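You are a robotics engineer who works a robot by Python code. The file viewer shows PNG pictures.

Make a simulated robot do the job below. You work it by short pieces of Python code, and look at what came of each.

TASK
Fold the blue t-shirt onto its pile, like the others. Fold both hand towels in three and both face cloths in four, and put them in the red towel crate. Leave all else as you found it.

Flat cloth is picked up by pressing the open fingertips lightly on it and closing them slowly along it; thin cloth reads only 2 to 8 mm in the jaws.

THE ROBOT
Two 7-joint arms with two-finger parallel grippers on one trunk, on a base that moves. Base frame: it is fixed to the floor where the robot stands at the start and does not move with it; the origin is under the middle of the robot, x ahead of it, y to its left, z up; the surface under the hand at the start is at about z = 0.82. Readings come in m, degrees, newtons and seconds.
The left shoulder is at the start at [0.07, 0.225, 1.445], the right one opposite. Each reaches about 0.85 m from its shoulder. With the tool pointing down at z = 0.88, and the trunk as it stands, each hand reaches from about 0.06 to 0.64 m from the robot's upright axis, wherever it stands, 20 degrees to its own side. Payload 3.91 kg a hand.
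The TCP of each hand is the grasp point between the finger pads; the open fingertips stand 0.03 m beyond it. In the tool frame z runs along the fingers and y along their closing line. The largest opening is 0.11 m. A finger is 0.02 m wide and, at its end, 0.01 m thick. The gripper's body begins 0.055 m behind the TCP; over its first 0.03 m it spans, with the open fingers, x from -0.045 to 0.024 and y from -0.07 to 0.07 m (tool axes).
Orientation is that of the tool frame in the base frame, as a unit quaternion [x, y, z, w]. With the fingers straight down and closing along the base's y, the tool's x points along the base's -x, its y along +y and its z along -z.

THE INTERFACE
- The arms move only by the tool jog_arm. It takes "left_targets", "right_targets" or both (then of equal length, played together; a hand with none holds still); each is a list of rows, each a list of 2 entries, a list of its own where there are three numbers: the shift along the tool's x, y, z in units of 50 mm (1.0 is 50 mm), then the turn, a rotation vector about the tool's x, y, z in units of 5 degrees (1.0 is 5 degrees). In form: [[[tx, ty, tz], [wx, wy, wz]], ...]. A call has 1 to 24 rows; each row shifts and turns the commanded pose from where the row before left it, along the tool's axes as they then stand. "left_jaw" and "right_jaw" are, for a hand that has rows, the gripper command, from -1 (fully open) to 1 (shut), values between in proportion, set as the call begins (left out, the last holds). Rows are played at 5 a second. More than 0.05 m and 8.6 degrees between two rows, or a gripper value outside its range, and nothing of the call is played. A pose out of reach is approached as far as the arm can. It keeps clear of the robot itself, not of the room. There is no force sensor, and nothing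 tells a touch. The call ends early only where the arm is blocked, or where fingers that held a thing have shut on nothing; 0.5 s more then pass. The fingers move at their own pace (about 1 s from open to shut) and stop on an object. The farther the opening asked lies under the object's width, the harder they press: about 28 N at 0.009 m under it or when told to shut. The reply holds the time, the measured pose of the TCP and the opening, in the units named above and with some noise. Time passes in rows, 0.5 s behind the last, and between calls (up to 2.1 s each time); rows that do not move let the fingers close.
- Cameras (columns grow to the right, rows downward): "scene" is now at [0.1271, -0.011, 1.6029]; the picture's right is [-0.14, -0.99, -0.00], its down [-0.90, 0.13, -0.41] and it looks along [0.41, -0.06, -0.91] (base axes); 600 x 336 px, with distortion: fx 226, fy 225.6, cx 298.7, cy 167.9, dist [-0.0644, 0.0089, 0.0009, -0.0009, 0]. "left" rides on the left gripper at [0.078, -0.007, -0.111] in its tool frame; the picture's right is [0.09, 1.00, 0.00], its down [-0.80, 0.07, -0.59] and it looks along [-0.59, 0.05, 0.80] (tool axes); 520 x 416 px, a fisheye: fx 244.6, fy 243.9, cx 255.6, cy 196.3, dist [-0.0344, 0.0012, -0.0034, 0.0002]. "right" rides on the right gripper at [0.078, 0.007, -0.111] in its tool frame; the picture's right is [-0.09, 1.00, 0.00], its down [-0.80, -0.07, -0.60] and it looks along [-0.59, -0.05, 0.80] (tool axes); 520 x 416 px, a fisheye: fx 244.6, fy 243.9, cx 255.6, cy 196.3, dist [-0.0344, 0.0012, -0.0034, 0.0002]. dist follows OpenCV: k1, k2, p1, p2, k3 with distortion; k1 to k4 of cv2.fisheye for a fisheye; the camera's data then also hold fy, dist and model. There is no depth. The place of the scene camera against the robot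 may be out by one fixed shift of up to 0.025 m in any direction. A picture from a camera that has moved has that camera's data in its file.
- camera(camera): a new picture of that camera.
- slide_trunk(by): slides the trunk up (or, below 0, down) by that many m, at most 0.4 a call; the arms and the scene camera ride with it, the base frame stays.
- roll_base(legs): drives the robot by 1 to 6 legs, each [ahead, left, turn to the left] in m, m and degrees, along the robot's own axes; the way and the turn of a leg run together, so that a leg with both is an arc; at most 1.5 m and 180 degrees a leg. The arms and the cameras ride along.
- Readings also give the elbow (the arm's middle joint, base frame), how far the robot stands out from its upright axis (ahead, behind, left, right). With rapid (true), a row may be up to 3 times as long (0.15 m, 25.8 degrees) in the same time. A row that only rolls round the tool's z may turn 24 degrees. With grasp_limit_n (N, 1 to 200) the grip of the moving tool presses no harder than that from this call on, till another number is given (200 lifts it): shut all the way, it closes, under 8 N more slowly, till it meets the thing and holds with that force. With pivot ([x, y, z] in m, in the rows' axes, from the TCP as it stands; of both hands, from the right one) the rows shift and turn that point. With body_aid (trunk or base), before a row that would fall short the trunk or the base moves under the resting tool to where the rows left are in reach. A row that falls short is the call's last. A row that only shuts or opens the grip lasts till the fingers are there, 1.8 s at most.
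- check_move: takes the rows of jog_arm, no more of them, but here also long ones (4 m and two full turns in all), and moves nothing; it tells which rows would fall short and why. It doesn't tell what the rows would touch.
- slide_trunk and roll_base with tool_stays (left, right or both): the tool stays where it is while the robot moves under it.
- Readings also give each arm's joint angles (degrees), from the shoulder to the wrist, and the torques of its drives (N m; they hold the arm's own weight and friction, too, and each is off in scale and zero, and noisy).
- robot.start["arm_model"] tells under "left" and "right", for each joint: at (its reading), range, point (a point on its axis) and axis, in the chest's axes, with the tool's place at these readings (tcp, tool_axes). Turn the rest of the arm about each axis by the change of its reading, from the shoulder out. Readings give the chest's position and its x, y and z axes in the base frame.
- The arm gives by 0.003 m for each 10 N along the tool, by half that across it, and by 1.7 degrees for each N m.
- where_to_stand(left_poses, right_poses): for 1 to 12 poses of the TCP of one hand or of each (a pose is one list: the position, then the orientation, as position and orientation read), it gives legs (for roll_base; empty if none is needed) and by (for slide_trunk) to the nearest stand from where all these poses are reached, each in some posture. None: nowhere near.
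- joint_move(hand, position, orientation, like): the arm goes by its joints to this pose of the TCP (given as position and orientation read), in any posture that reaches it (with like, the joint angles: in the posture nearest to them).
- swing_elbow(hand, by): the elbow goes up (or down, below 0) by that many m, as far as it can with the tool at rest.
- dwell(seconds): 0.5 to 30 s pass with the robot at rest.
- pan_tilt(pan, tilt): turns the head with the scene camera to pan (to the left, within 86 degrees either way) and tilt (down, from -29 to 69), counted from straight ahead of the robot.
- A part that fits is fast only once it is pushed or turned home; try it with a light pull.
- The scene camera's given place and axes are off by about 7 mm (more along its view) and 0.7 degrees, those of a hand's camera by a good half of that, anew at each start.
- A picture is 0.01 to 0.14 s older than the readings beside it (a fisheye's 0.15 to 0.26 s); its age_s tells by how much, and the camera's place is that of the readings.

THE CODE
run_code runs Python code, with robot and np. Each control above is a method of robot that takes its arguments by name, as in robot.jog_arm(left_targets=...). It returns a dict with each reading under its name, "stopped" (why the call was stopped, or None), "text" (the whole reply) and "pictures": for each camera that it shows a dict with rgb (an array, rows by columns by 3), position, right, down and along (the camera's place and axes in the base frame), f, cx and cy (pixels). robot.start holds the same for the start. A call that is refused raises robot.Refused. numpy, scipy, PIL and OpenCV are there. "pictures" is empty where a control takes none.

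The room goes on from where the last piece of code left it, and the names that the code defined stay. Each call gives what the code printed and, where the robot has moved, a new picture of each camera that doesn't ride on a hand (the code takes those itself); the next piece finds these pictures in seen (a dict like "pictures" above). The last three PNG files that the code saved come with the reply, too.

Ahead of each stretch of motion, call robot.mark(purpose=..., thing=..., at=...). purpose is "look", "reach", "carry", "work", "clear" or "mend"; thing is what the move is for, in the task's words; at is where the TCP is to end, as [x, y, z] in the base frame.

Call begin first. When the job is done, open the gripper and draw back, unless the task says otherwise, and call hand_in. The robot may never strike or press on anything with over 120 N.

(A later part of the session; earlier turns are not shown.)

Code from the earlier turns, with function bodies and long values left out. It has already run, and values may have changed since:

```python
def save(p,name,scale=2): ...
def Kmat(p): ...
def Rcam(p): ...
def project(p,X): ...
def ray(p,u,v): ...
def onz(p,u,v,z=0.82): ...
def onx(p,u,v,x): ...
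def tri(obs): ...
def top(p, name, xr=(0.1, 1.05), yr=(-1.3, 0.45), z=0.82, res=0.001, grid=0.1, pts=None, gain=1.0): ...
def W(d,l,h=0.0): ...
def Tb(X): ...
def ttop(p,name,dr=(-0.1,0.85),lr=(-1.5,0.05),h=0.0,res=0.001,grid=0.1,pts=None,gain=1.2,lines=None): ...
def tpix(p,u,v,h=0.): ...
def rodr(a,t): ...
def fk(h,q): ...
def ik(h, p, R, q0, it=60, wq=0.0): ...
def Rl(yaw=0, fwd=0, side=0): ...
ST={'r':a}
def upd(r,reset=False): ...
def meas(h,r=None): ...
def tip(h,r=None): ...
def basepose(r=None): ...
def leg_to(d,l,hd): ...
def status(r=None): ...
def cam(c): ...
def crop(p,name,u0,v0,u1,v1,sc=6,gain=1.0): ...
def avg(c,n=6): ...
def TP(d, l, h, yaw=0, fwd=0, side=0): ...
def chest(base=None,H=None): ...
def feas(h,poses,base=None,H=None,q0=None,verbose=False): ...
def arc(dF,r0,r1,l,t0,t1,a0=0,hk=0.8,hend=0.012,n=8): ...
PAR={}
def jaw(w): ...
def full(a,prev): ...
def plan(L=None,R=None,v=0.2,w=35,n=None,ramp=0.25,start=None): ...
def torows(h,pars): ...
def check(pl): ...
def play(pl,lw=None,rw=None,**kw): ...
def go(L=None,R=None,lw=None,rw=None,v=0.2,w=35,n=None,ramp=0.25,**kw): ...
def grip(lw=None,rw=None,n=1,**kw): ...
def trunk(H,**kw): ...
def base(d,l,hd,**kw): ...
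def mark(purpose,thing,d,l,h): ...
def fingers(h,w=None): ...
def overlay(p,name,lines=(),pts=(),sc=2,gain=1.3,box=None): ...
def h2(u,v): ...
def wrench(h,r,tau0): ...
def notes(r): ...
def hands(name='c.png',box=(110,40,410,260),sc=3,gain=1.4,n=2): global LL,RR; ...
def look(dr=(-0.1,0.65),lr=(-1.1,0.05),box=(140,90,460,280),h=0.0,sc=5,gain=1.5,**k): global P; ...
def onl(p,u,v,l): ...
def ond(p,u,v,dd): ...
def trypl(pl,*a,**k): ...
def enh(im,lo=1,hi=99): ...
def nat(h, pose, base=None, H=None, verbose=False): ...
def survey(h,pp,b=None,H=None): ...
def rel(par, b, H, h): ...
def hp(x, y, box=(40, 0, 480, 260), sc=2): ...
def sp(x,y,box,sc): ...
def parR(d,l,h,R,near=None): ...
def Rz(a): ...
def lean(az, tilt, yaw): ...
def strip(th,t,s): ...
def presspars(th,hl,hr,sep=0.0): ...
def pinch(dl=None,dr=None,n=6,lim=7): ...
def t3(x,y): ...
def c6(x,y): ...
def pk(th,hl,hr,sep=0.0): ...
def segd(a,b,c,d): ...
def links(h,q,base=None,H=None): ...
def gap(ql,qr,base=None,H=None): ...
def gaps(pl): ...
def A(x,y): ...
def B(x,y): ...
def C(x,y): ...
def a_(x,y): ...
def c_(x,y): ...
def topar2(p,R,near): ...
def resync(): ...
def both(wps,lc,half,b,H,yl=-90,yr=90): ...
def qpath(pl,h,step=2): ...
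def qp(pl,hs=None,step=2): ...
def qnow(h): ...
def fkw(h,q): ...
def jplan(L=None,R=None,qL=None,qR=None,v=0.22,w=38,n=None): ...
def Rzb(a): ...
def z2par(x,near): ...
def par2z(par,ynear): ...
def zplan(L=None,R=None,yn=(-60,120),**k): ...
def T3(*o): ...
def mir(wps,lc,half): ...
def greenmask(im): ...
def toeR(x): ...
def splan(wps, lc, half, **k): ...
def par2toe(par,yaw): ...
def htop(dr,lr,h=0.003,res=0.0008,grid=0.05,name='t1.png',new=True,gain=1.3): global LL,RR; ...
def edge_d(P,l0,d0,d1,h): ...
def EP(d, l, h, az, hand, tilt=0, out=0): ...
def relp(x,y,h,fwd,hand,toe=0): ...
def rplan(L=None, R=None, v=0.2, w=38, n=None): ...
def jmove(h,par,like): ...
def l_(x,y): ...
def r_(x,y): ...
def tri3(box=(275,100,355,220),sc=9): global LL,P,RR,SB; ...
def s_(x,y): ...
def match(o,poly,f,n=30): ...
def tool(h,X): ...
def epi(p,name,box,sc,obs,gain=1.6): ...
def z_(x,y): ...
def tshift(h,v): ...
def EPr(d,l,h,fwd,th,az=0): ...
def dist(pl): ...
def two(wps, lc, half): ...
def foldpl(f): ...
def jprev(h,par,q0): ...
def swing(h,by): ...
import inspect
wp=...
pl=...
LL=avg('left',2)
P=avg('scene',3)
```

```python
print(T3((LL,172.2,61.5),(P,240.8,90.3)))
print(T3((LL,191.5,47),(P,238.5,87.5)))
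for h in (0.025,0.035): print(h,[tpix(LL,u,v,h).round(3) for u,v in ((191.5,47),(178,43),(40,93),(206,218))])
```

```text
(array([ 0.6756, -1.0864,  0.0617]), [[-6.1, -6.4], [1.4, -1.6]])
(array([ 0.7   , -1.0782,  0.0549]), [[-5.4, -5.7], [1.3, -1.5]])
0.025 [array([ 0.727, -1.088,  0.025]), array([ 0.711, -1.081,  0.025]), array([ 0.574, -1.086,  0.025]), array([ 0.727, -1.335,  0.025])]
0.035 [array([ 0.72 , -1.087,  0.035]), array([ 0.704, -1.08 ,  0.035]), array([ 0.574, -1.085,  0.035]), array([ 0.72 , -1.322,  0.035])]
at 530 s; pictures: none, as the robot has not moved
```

```python
pl=rplan(L=[EP(0.694,-1.155,0.138,-2,'left',52,2),EP(0.662,-1.156,0.102,0,'left',47,1),EP(0.627,-1.156,0.070,1,'left',38,0),EP(0.598,-1.156,0.048,2,'left',29,0)],v=0.075)
qp(pl)
trypl(pl)
status()
LL=avg('left',2); crop(LL,'t1.png',40,0,480,330,sc=3,gain=1.1)
ttop(LL,'t0.png',(0.5,0.8),(-1.3,-1.0),0.04,0.0005,0.05,gain=1.2)
P=avg('scene',3); crop(P,'s.png',190,30,360,160,sc=6,gain=1.2)
```

```text
left maxerr 0.0004
  q3 [-77 -78 -77 -75 -71 -67 -64] -63
  q4 [54 49 51 52 51 48 46] 45
  q5 [-25 -23 -25 -29 -35 -41 -46] -46
  q6 [-41 -41 -43 -46 -47 -48 -48] -47
  q7 [ 9  8 10 12 14 15 16] 16
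check 13 rows: every row is in reach
t 533.9 base [ -0.122  -1.117 -12.5  ] H 1.3044 head [0.0, 62.0]
left tip [ 0.598  -1.1554  0.0481] err mm [-0.   0.6  0.1] w 0.0109 q [59.9, 12.8, -64.7, 47.8, -47.5, -47.6, 17.9] elbow [ 0.26 -0.92  0.34] tau [21.24, -1.21, 5.75, 4.87, 0.55, -0.09, 0.09]
right tip [ 0.3213 -1.4838  0.1914] err mm [ 0.4  0.2 -1.4] w 0.0496 q [-1.5, 50.0, 9.3, 116.9, -68.1, -18.9, -26.6] elbow [-0.14 -1.58  0.29] tau [8.7, 8.27, 6.05, 4.04, 1.27, 0.26, -0.05]
at 534 s; pictures: scene, t1.png, t0.png, s.png
```

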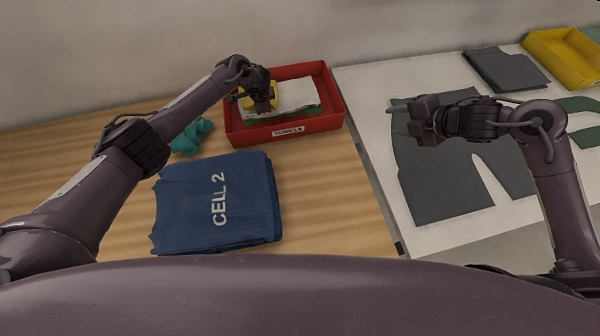

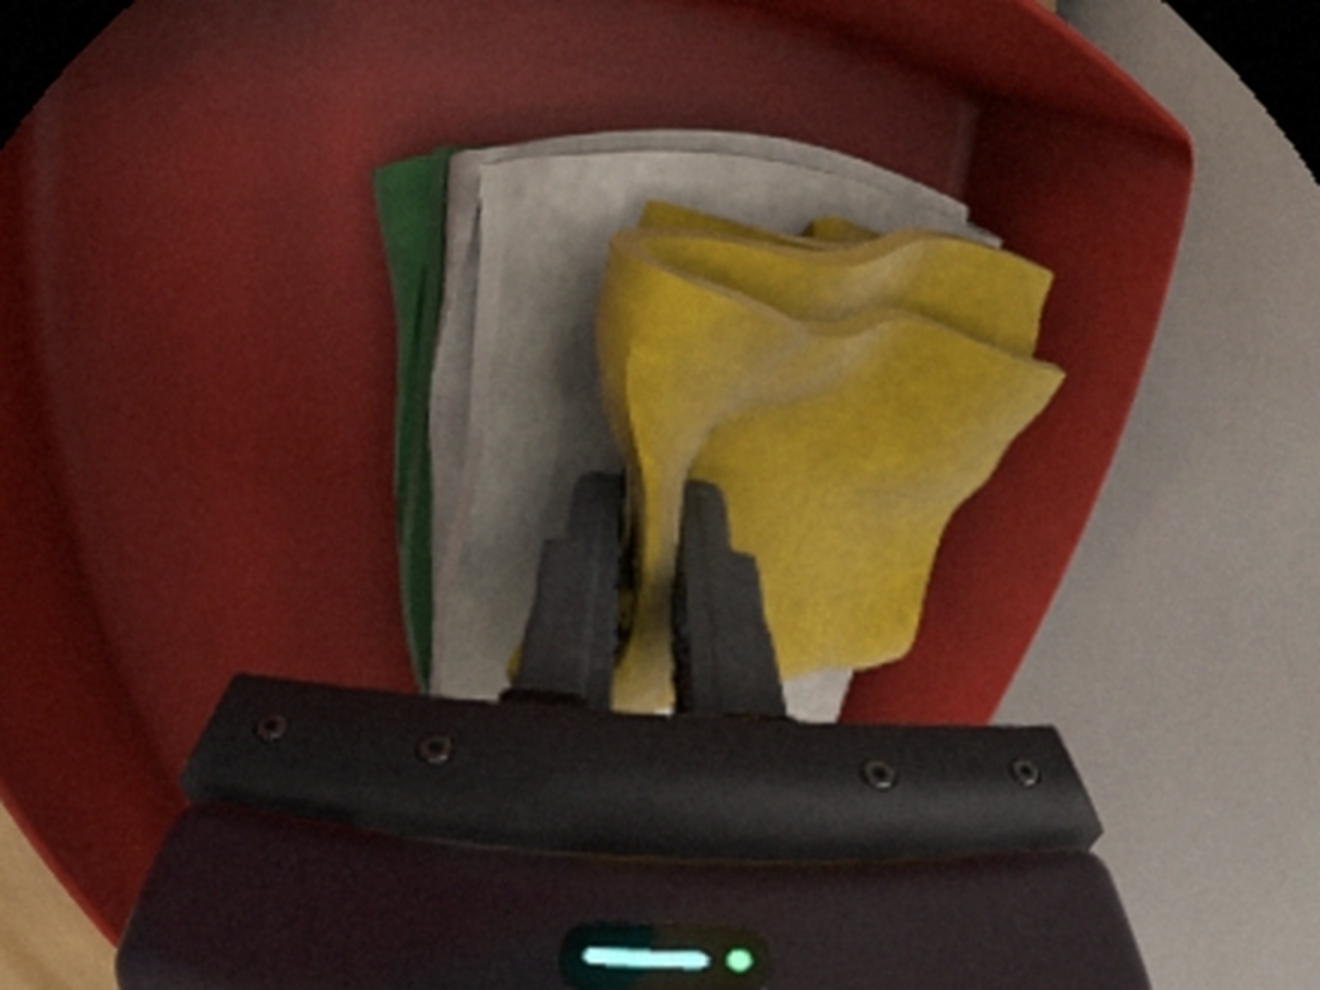

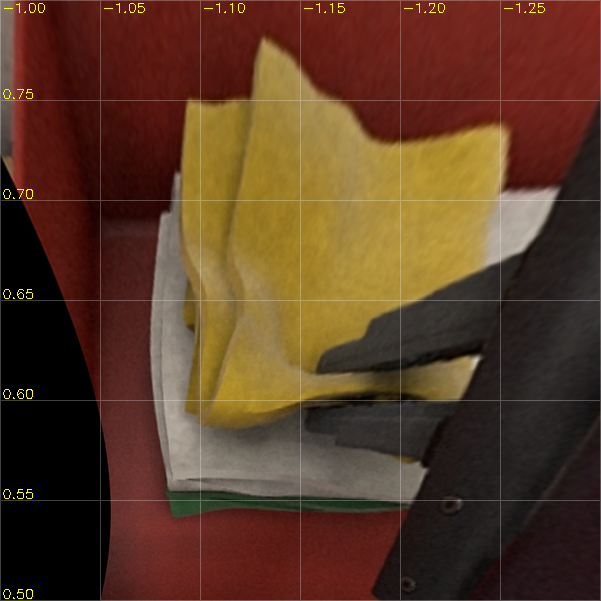

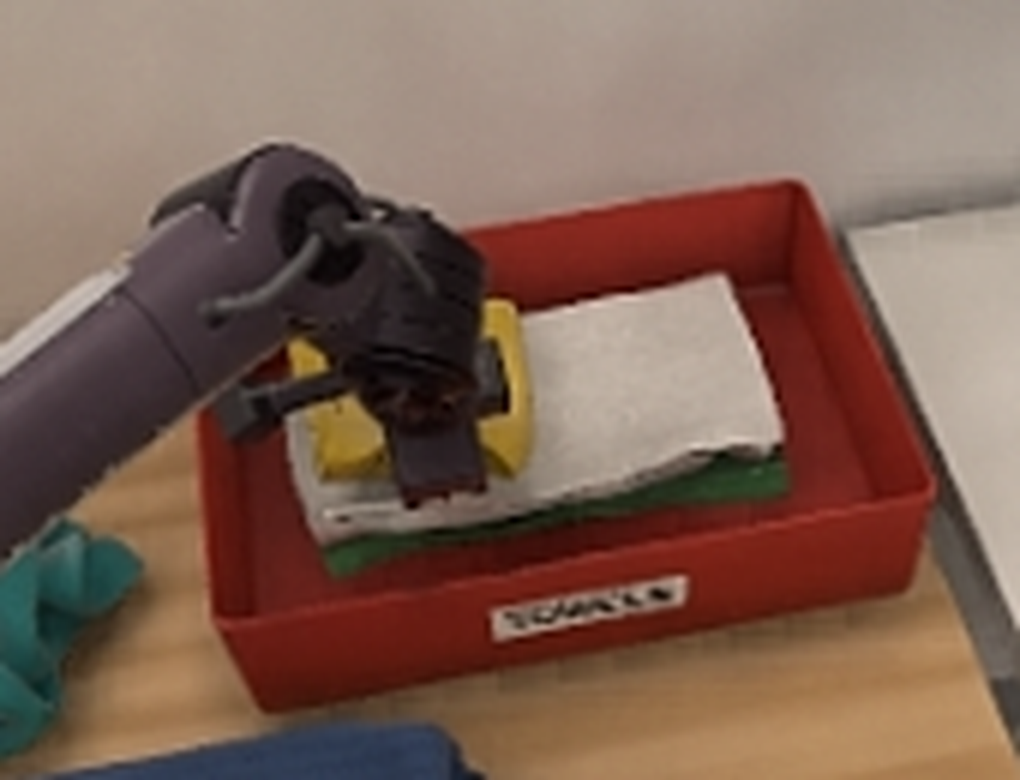

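```python
LL=avg('left',4); RR=avg('right',3)
crop(LL,'t1.png',220,40,410,150,sc=7,gain=1.6)
crop(RR,'t0.png',0,0,520,416,sc=2,gain=1.1)
P=avg('scene',5); crop(P,'s.png',225,70,290,125,sc=14,gain=1.3)
```

```text
at 534 s; pictures: t1.png, t0.png, s.png
```

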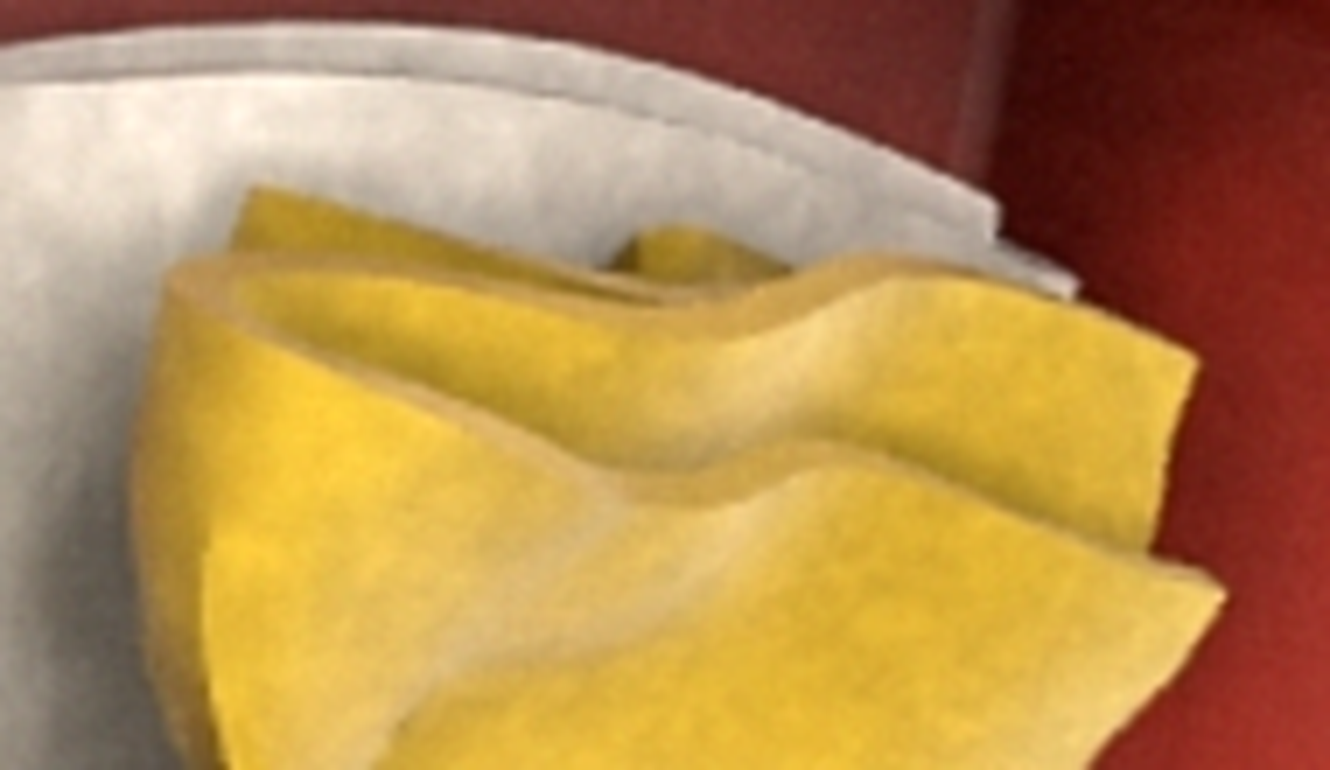

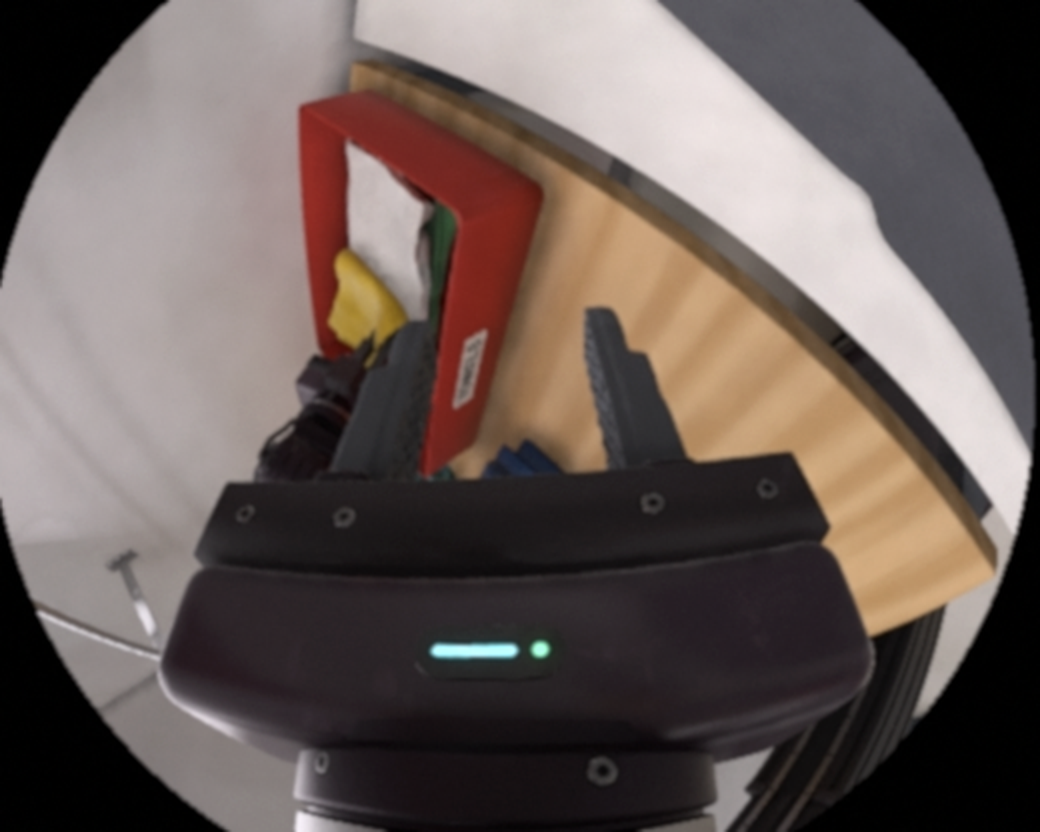

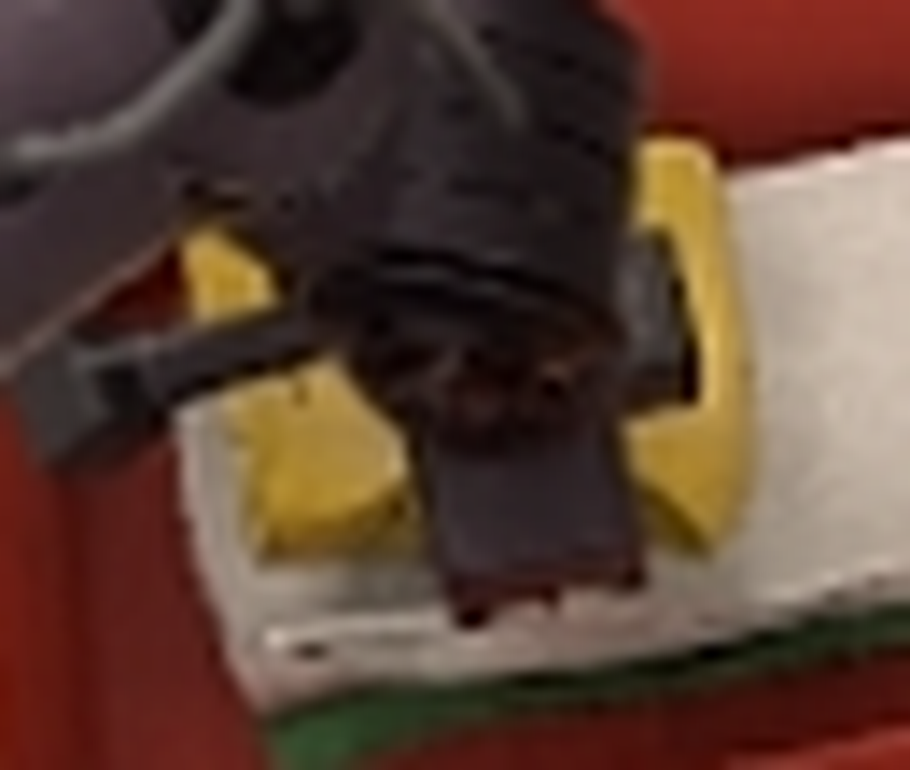

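```python
mark('mend','yellow face cloth',0.592,-1.156,0.048)
pl=rplan(L=[EP(0.612,-1.156,0.10,1,'left',42,0),EP(0.65,-1.156,0.16,0,'left',57,0),EP(0.70,-1.156,0.168,0,'left',66,0)],v=0.12)
qp(pl)
trypl(pl)
status()
LL=avg('left',2); crop(LL,'t1.png',40,0,480,330,sc=3,gain=1.2)
RR=avg('right',3); crop(RR,'t0.png',100,40,300,240,sc=5,gain=1.1)
P=avg('scene',3); crop(P,'s.png',190,30,360,160,sc=6,gain=1.2)
```

```text
left maxerr 0.0006
  q3 [-66 -72 -78 -88 -95] -94
  q4 [52 63 69 66 56] 55
  q5 [-45 -38 -29 -16  -7] -6
  q6 [-49 -53 -55 -53 -48] -48
  q7 [19 20 18 16 14] 13
check 9 rows: every row is in reach
t 536.2 base [ -0.122  -1.117 -12.5  ] H 1.3044 head [0.0, 62.0]
left tip [ 0.7003 -1.1556  0.167 ] err mm [ 0.3  0.5 -0.9] w 0.0109 q [69.8, 19.6, -93.0, 57.5, -5.8, -48.8, 11.7] elbow [ 0.28 -0.89  0.38] tau [23.05, -0.41, 7.37, 2.16, 1.6, -0.34, 0.06]
right tip [ 0.3214 -1.4837  0.1914] err mm [ 0.5  0.2 -1.4] w 0.0496 q [-1.5, 50.0, 9.4, 117.0, -68.1, -18.9, -26.6] elbow [-0.14 -1.58  0.29] tau [8.0, 8.52, 6.27, 4.11, 1.29, 0.32, -0.04]
at 537 s; pictures: scene, t1.png, t0.png, s.png
```

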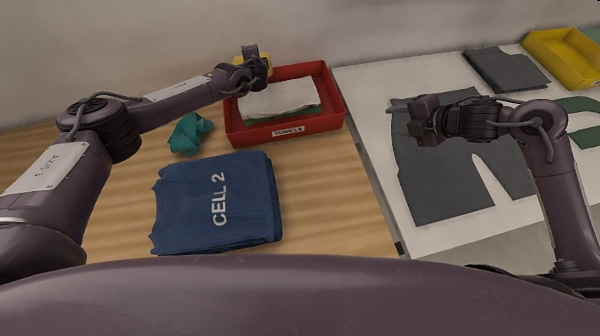

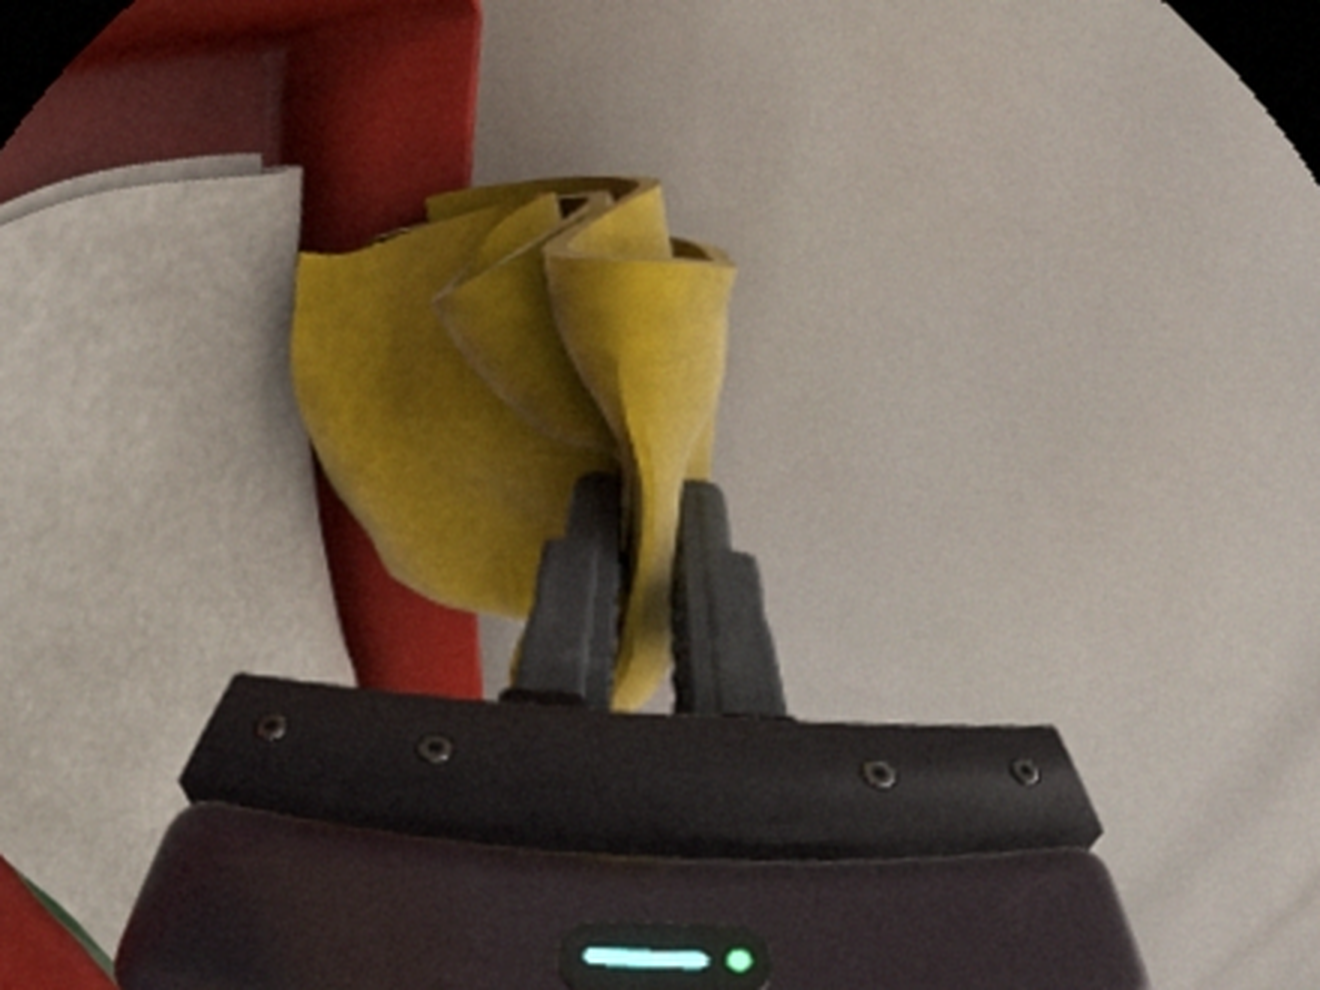

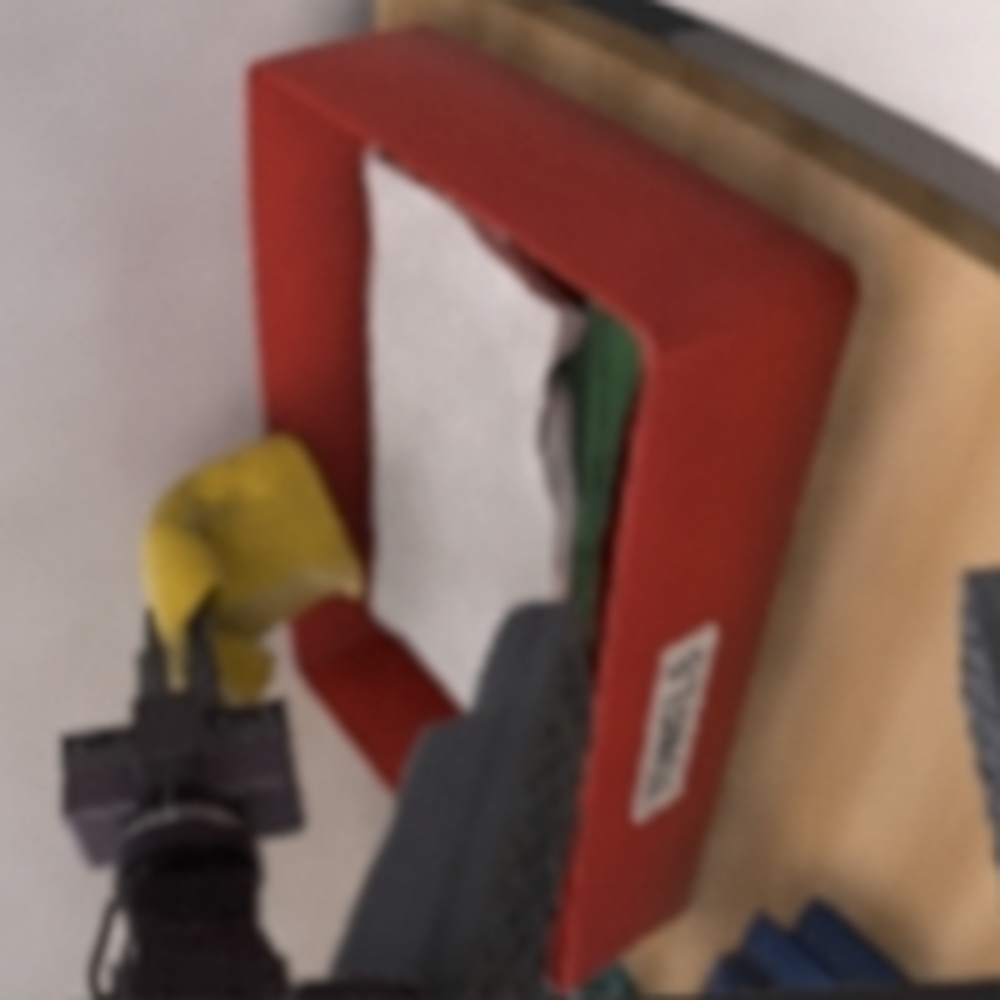

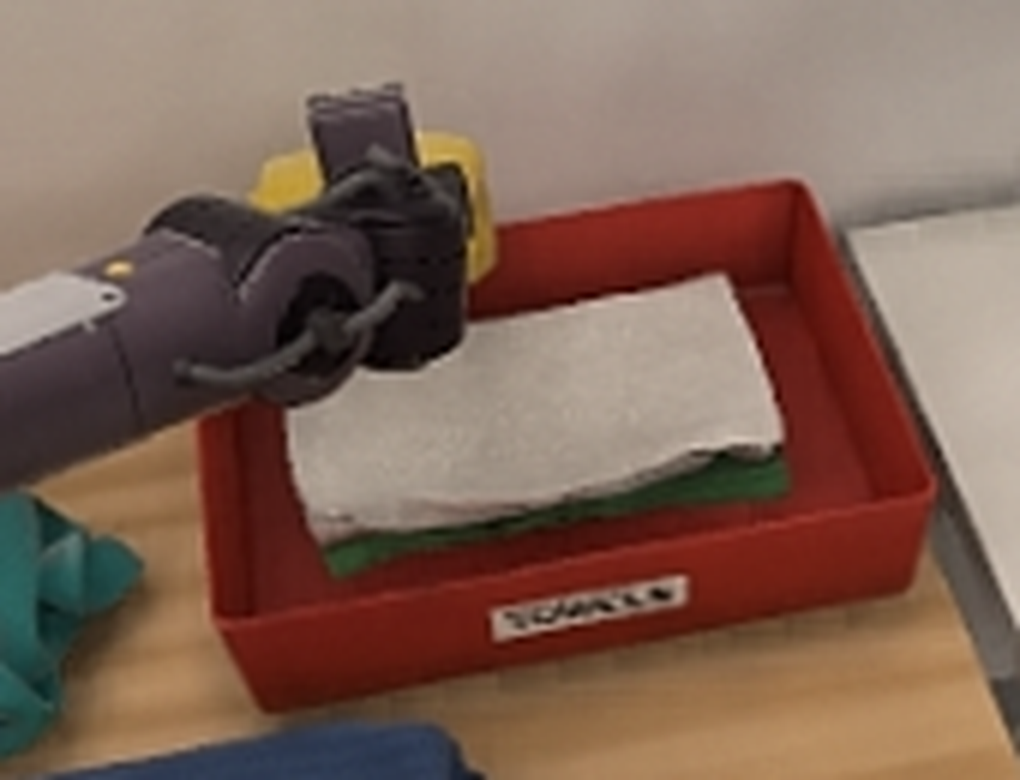

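```python
print(T3((LL,138.8,83.6),(RR,171.6,156.5)))
print(T3((LL,170,192),(RR,157,127)))
print(T3((LL,182,65.5),(RR,160,162)))
print([tpix(LL,138.8,83.6,h).round(3) for h in (0.03,0.05,0.07,0.09)])
```

```text
(array([ 0.7041, -1.1111,  0.0552]), [[1.3, 0.3], [0.3, 0.2]])
(array([ 0.7142, -1.2205,  0.0798]), [[7.0, 1.2], [2.7, 0.5]])
(array([ 0.7193, -1.0973,  0.0887]), [[-0.6, -0.1], [-0.2, -0.0]])
[array([ 0.723, -1.116,  0.03 ]), array([ 0.707, -1.112,  0.05 ]), array([ 0.691, -1.107,  0.07 ]), array([ 0.674, -1.103,  0.09 ])]
at 537 s; pictures: none, as the robot has not moved
```

```python
pl=rplan(L=[EP(0.714,-1.156,0.156,0,'left',63,0),EP(0.708,-1.156,0.139,0,'left',61,0),EP(0.665,-1.156,0.122,0,'left',55,0),EP(0.632,-1.156,0.095,1,'left',48,0)],v=0.07)
qp(pl)
trypl(pl)
status()
LL=avg('left',2); crop(LL,'t1.png',40,0,480,330,sc=3,gain=1.2)
RR=avg('right',3); crop(RR,'t0.png',100,40,300,240,sc=5,gain=1.1)
```

```text
left maxerr 0.0005
  q3 [-92 -90 -88 -85 -82 -79] -79
  q4 [51 47 51 58 60 61] 60
  q5 [ -7 -10 -13 -18 -23 -27] -26
  q6 [-46 -43 -45 -49 -51 -51] -51
  q7 [11 11 13 14 16 17] 17
check 11 rows: every row is in reach
t 539.8 base [ -0.122  -1.117 -12.5  ] H 1.3056 head [0.0, 62.0]
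left tip [ 0.6319 -1.1551  0.094 ] err mm [-0.1  0.8 -1. ] w 0.0108 q [62.6, 20.4, -80.3, 61.8, -27.0, -51.5, 18.2] elbow [ 0.26 -0.89  0.36] tau [22.27, -0.83, 6.99, 4.16, 1.09, -0.27, 0.0]
right tip [ 0.3213 -1.4838  0.1914] err mm [ 0.4  0.1 -1.4] w 0.0496 q [-1.6, 49.9, 9.3, 116.8, -67.9, -19.0, -26.8] elbow [-0.14 -1.58  0.3 ] tau [8.2, 8.4, 6.03, 3.92, 1.29, 0.25, -0.05]
at 540 s; pictures: scene, t1.png, t0.png
```

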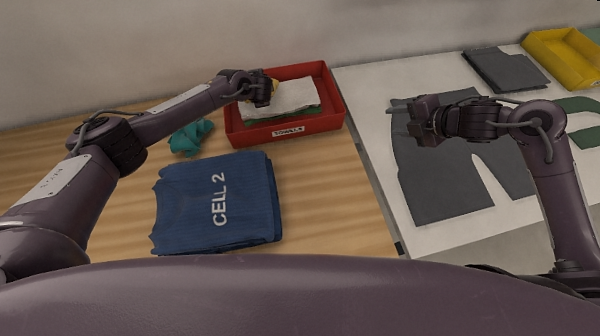

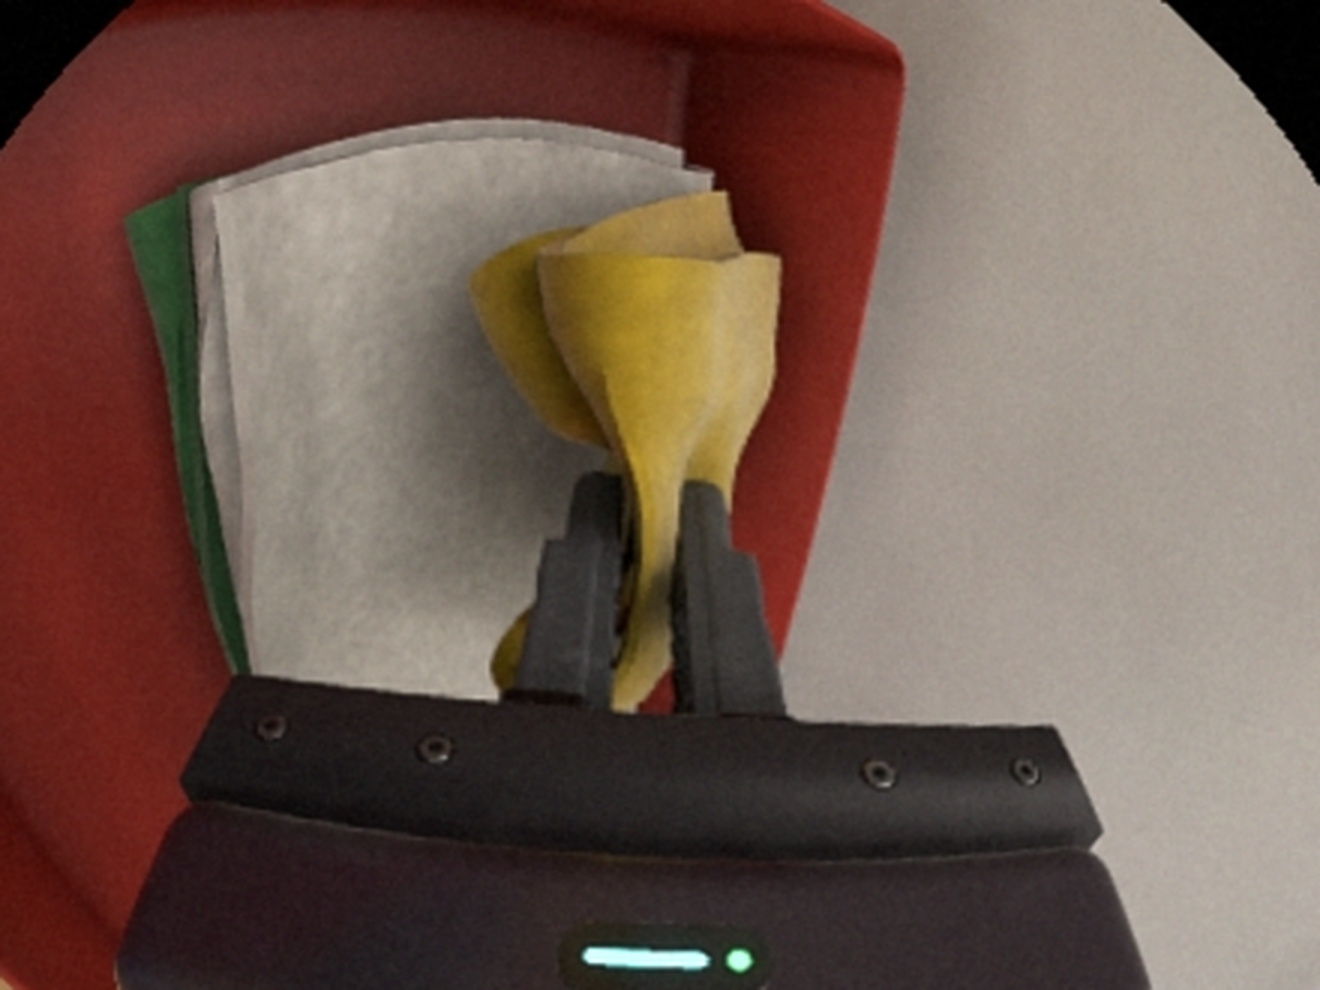

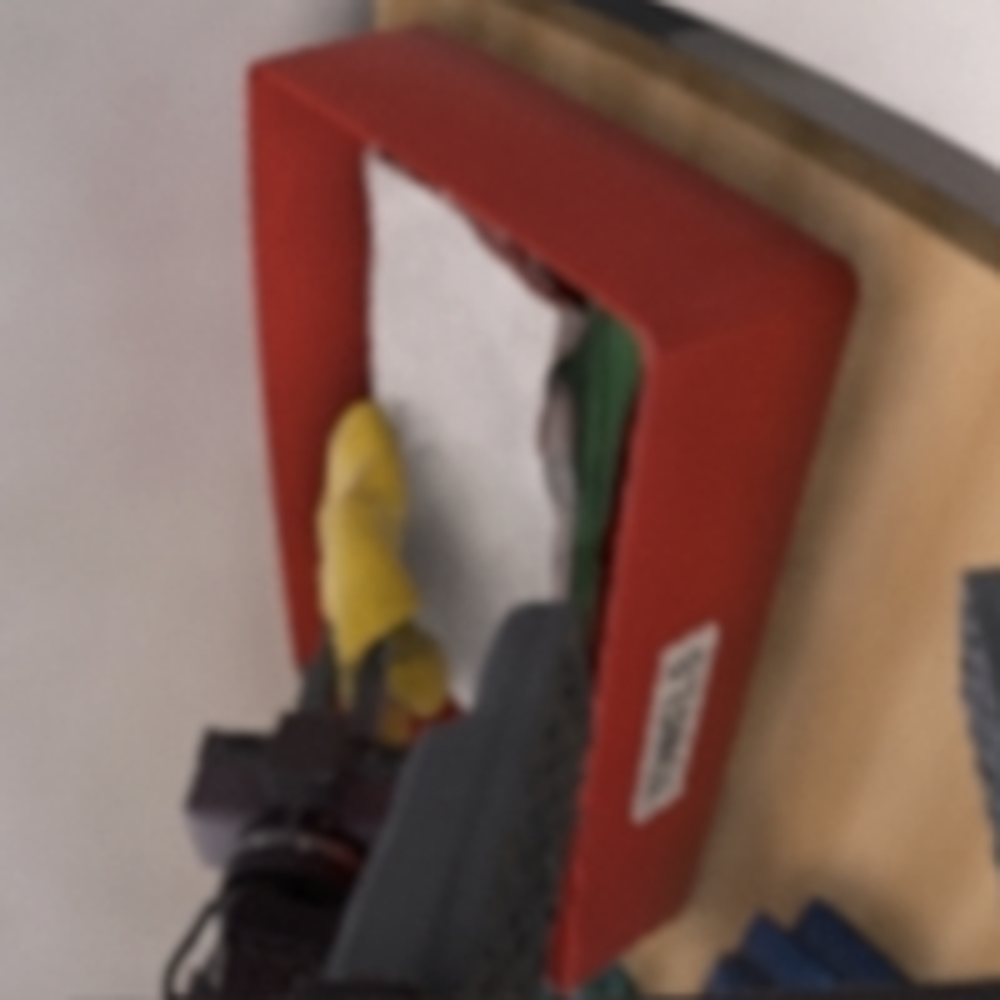

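```python
mark('carry','yellow face cloth',0.596,-1.156,0.046)
pl=rplan(L=[EP(0.610,-1.156,0.068,1,'left',40,0),EP(0.597,-1.156,0.045,2,'left',31,0)],v=0.06)
trypl(pl)
status()
LL=avg('left',2); crop(LL,'t1.png',40,0,480,330,sc=3,gain=1.2)
RR=avg('right',3); crop(RR,'t0.png',100,40,300,240,sc=5,gain=1.1)
ttop(LL,'c.png',(0.5,0.8),(-1.3,-1.0),0.04,0.0005,0.05,gain=1.2)
```

```text
check 6 rows: every row is in reach
t 541.5 base [ -0.122  -1.117 -12.5  ] H 1.3056 head [0.0, 62.0]
left tip [ 0.5971 -1.1553  0.0448] err mm [ 0.1  0.7 -0.1] w 0.0106 q [59.5, 13.8, -67.5, 49.9, -45.0, -47.6, 19.2] elbow [ 0.26 -0.92  0.34] tau [20.88, -1.93, 5.3, 4.02, 0.4, -0.04, -0.01]
right tip [ 0.3211 -1.4835  0.1916] err mm [ 0.2  0.4 -1.2] w 0.0496 q [-1.6, 49.9, 9.3, 116.9, -67.9, -19.0, -26.8] elbow [-0.14 -1.58  0.3 ] tau [8.15, 8.34, 6.11, 4.05, 1.31, 0.27, -0.09]
at 541 s; pictures: scene, t1.png, t0.png, c.png
```

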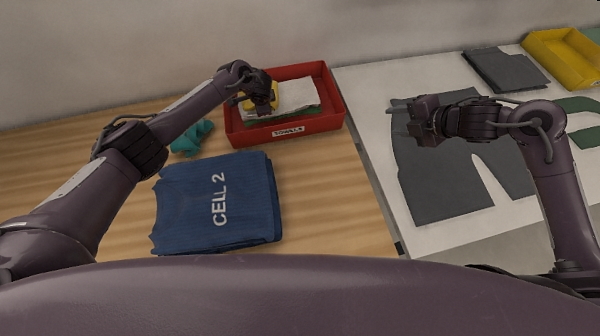

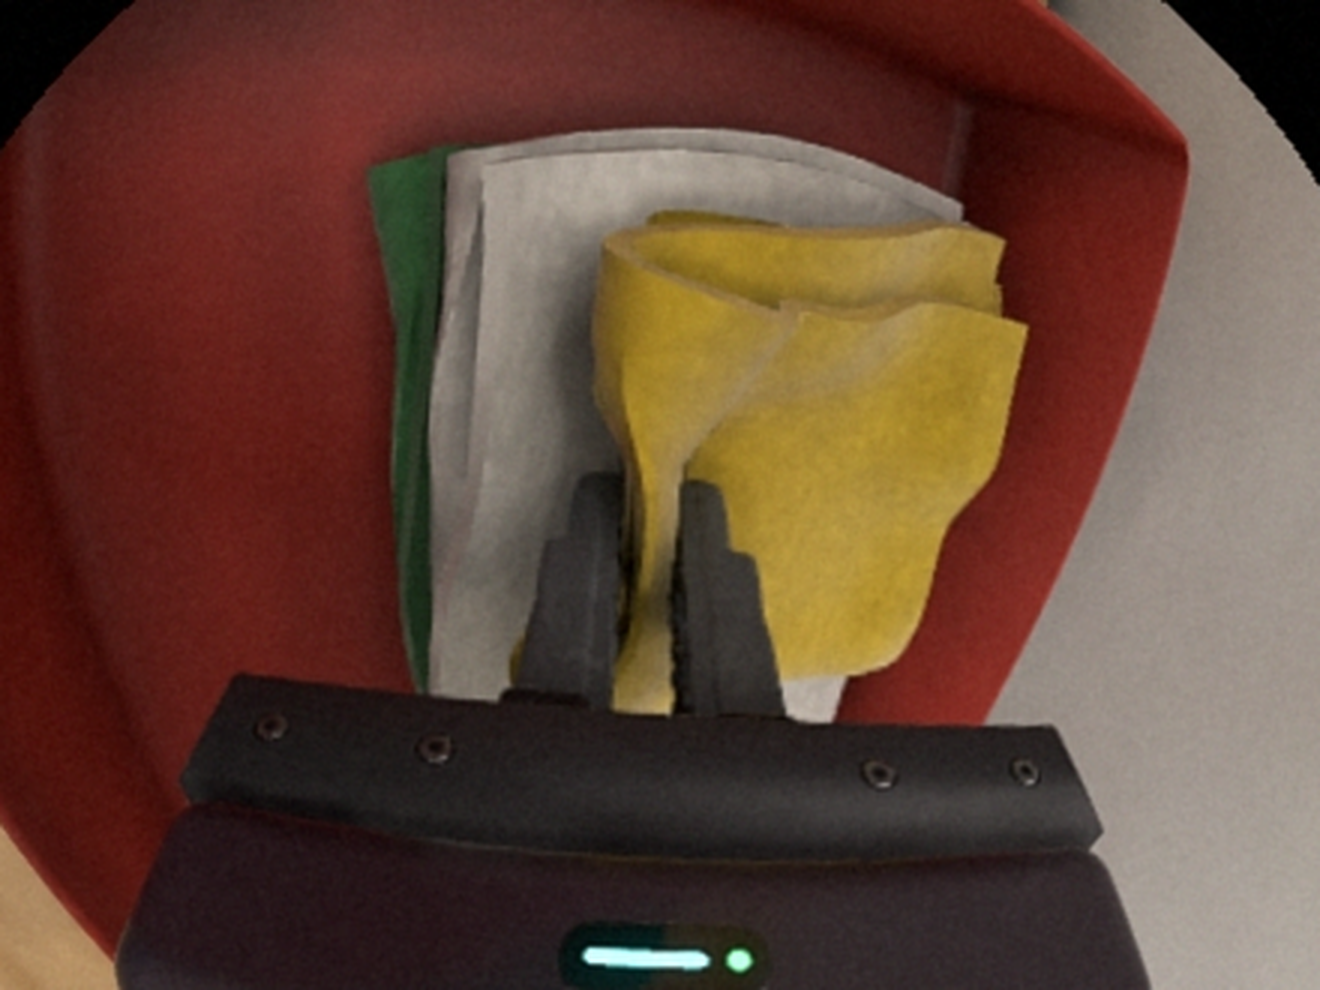

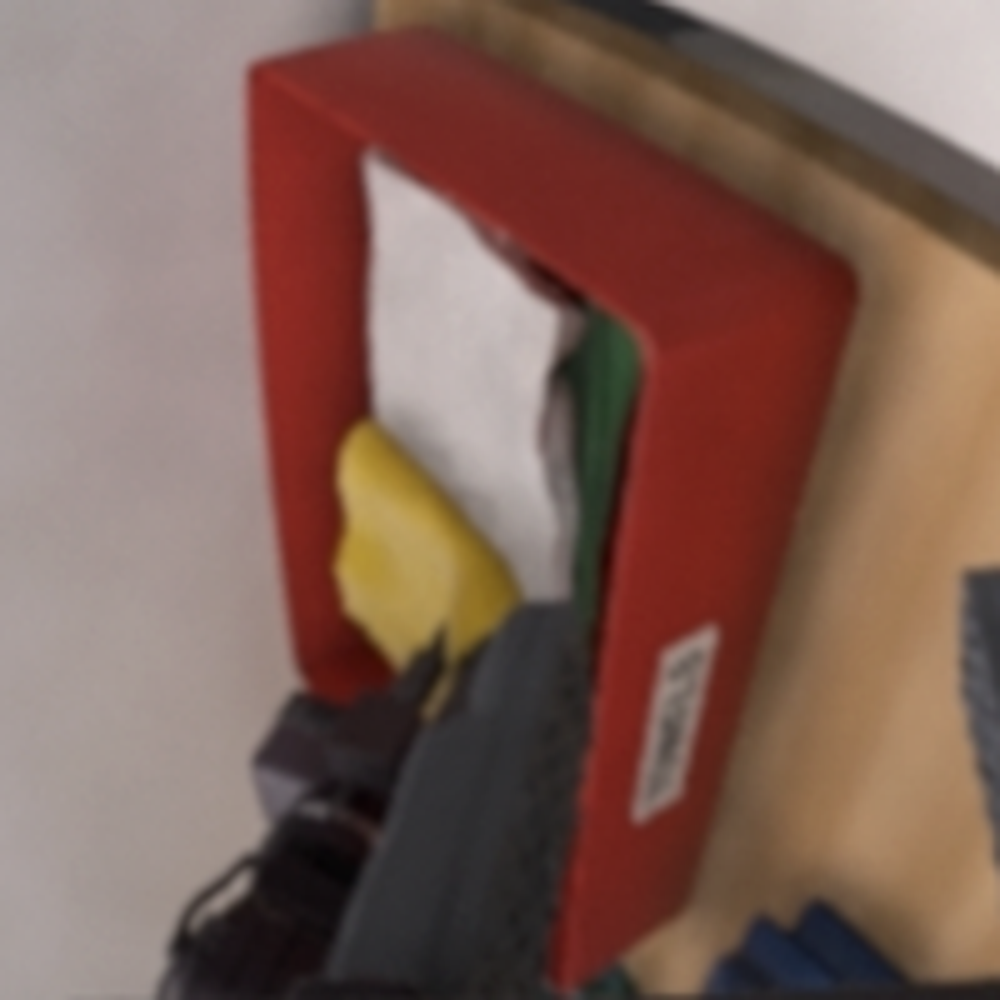

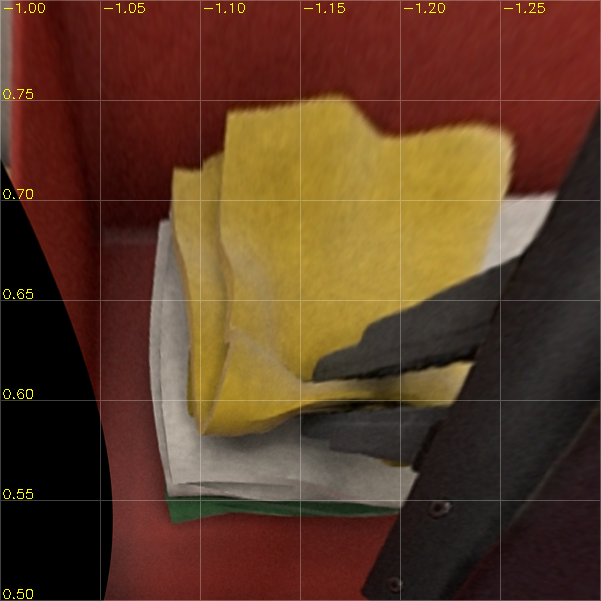

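```python
mark('clear','yellow face cloth',0.57,-1.14,0.16)
a=EP(0.586,-1.156,0.052,2,'left',29,0)
pl={'left':np.array([PAR['left']+(a-PAR['left'])*u for u in (0.1,0.35,0.7,1,1)])}
play(pl,0.04)
pl=rplan(L=[EP(0.572,-1.156,0.068,2,'left',26,0),EP(0.575,-1.15,0.12,0,'left',24,4),EP(0.59,-1.14,0.16,-5,'left',24,8)],v=0.09)
trypl(pl)
status()
LL=avg('left',2); crop(LL,'t1.png',40,0,480,330,sc=3,gain=1.2)
RR=avg('right',3); crop(RR,'t0.png',100,40,300,240,sc=5,gain=1.1)
P=avg('scene',4); crop(P,'s.png',190,30,360,160,sc=6,gain=1.2)
```

```text
check 8 rows: every row is in reach
t 544.8 base [ -0.122  -1.117 -12.5  ] H 1.3052 head [0.0, 62.0]
left tip [ 0.5901 -1.1393  0.1601] err mm [0.  0.6 0.1] w 0.0398 q [65.1, 21.7, -52.5, 59.8, -71.3, -39.8, 21.3] elbow [ 0.27 -0.88  0.38] tau [21.59, -0.18, 6.02, 5.63, 0.88, -0.12, 0.12]
right tip [ 0.3214 -1.4837  0.1913] err mm [ 0.5  0.2 -1.5] w 0.0496 q [-1.6, 50.0, 9.3, 116.8, -68.0, -18.9, -26.8] elbow [-0.14 -1.58  0.29] tau [8.15, 8.61, 6.26, 4.16, 1.23, 0.24, -0.06]
at 545 s; pictures: scene, t1.png, t0.png, s.png
```

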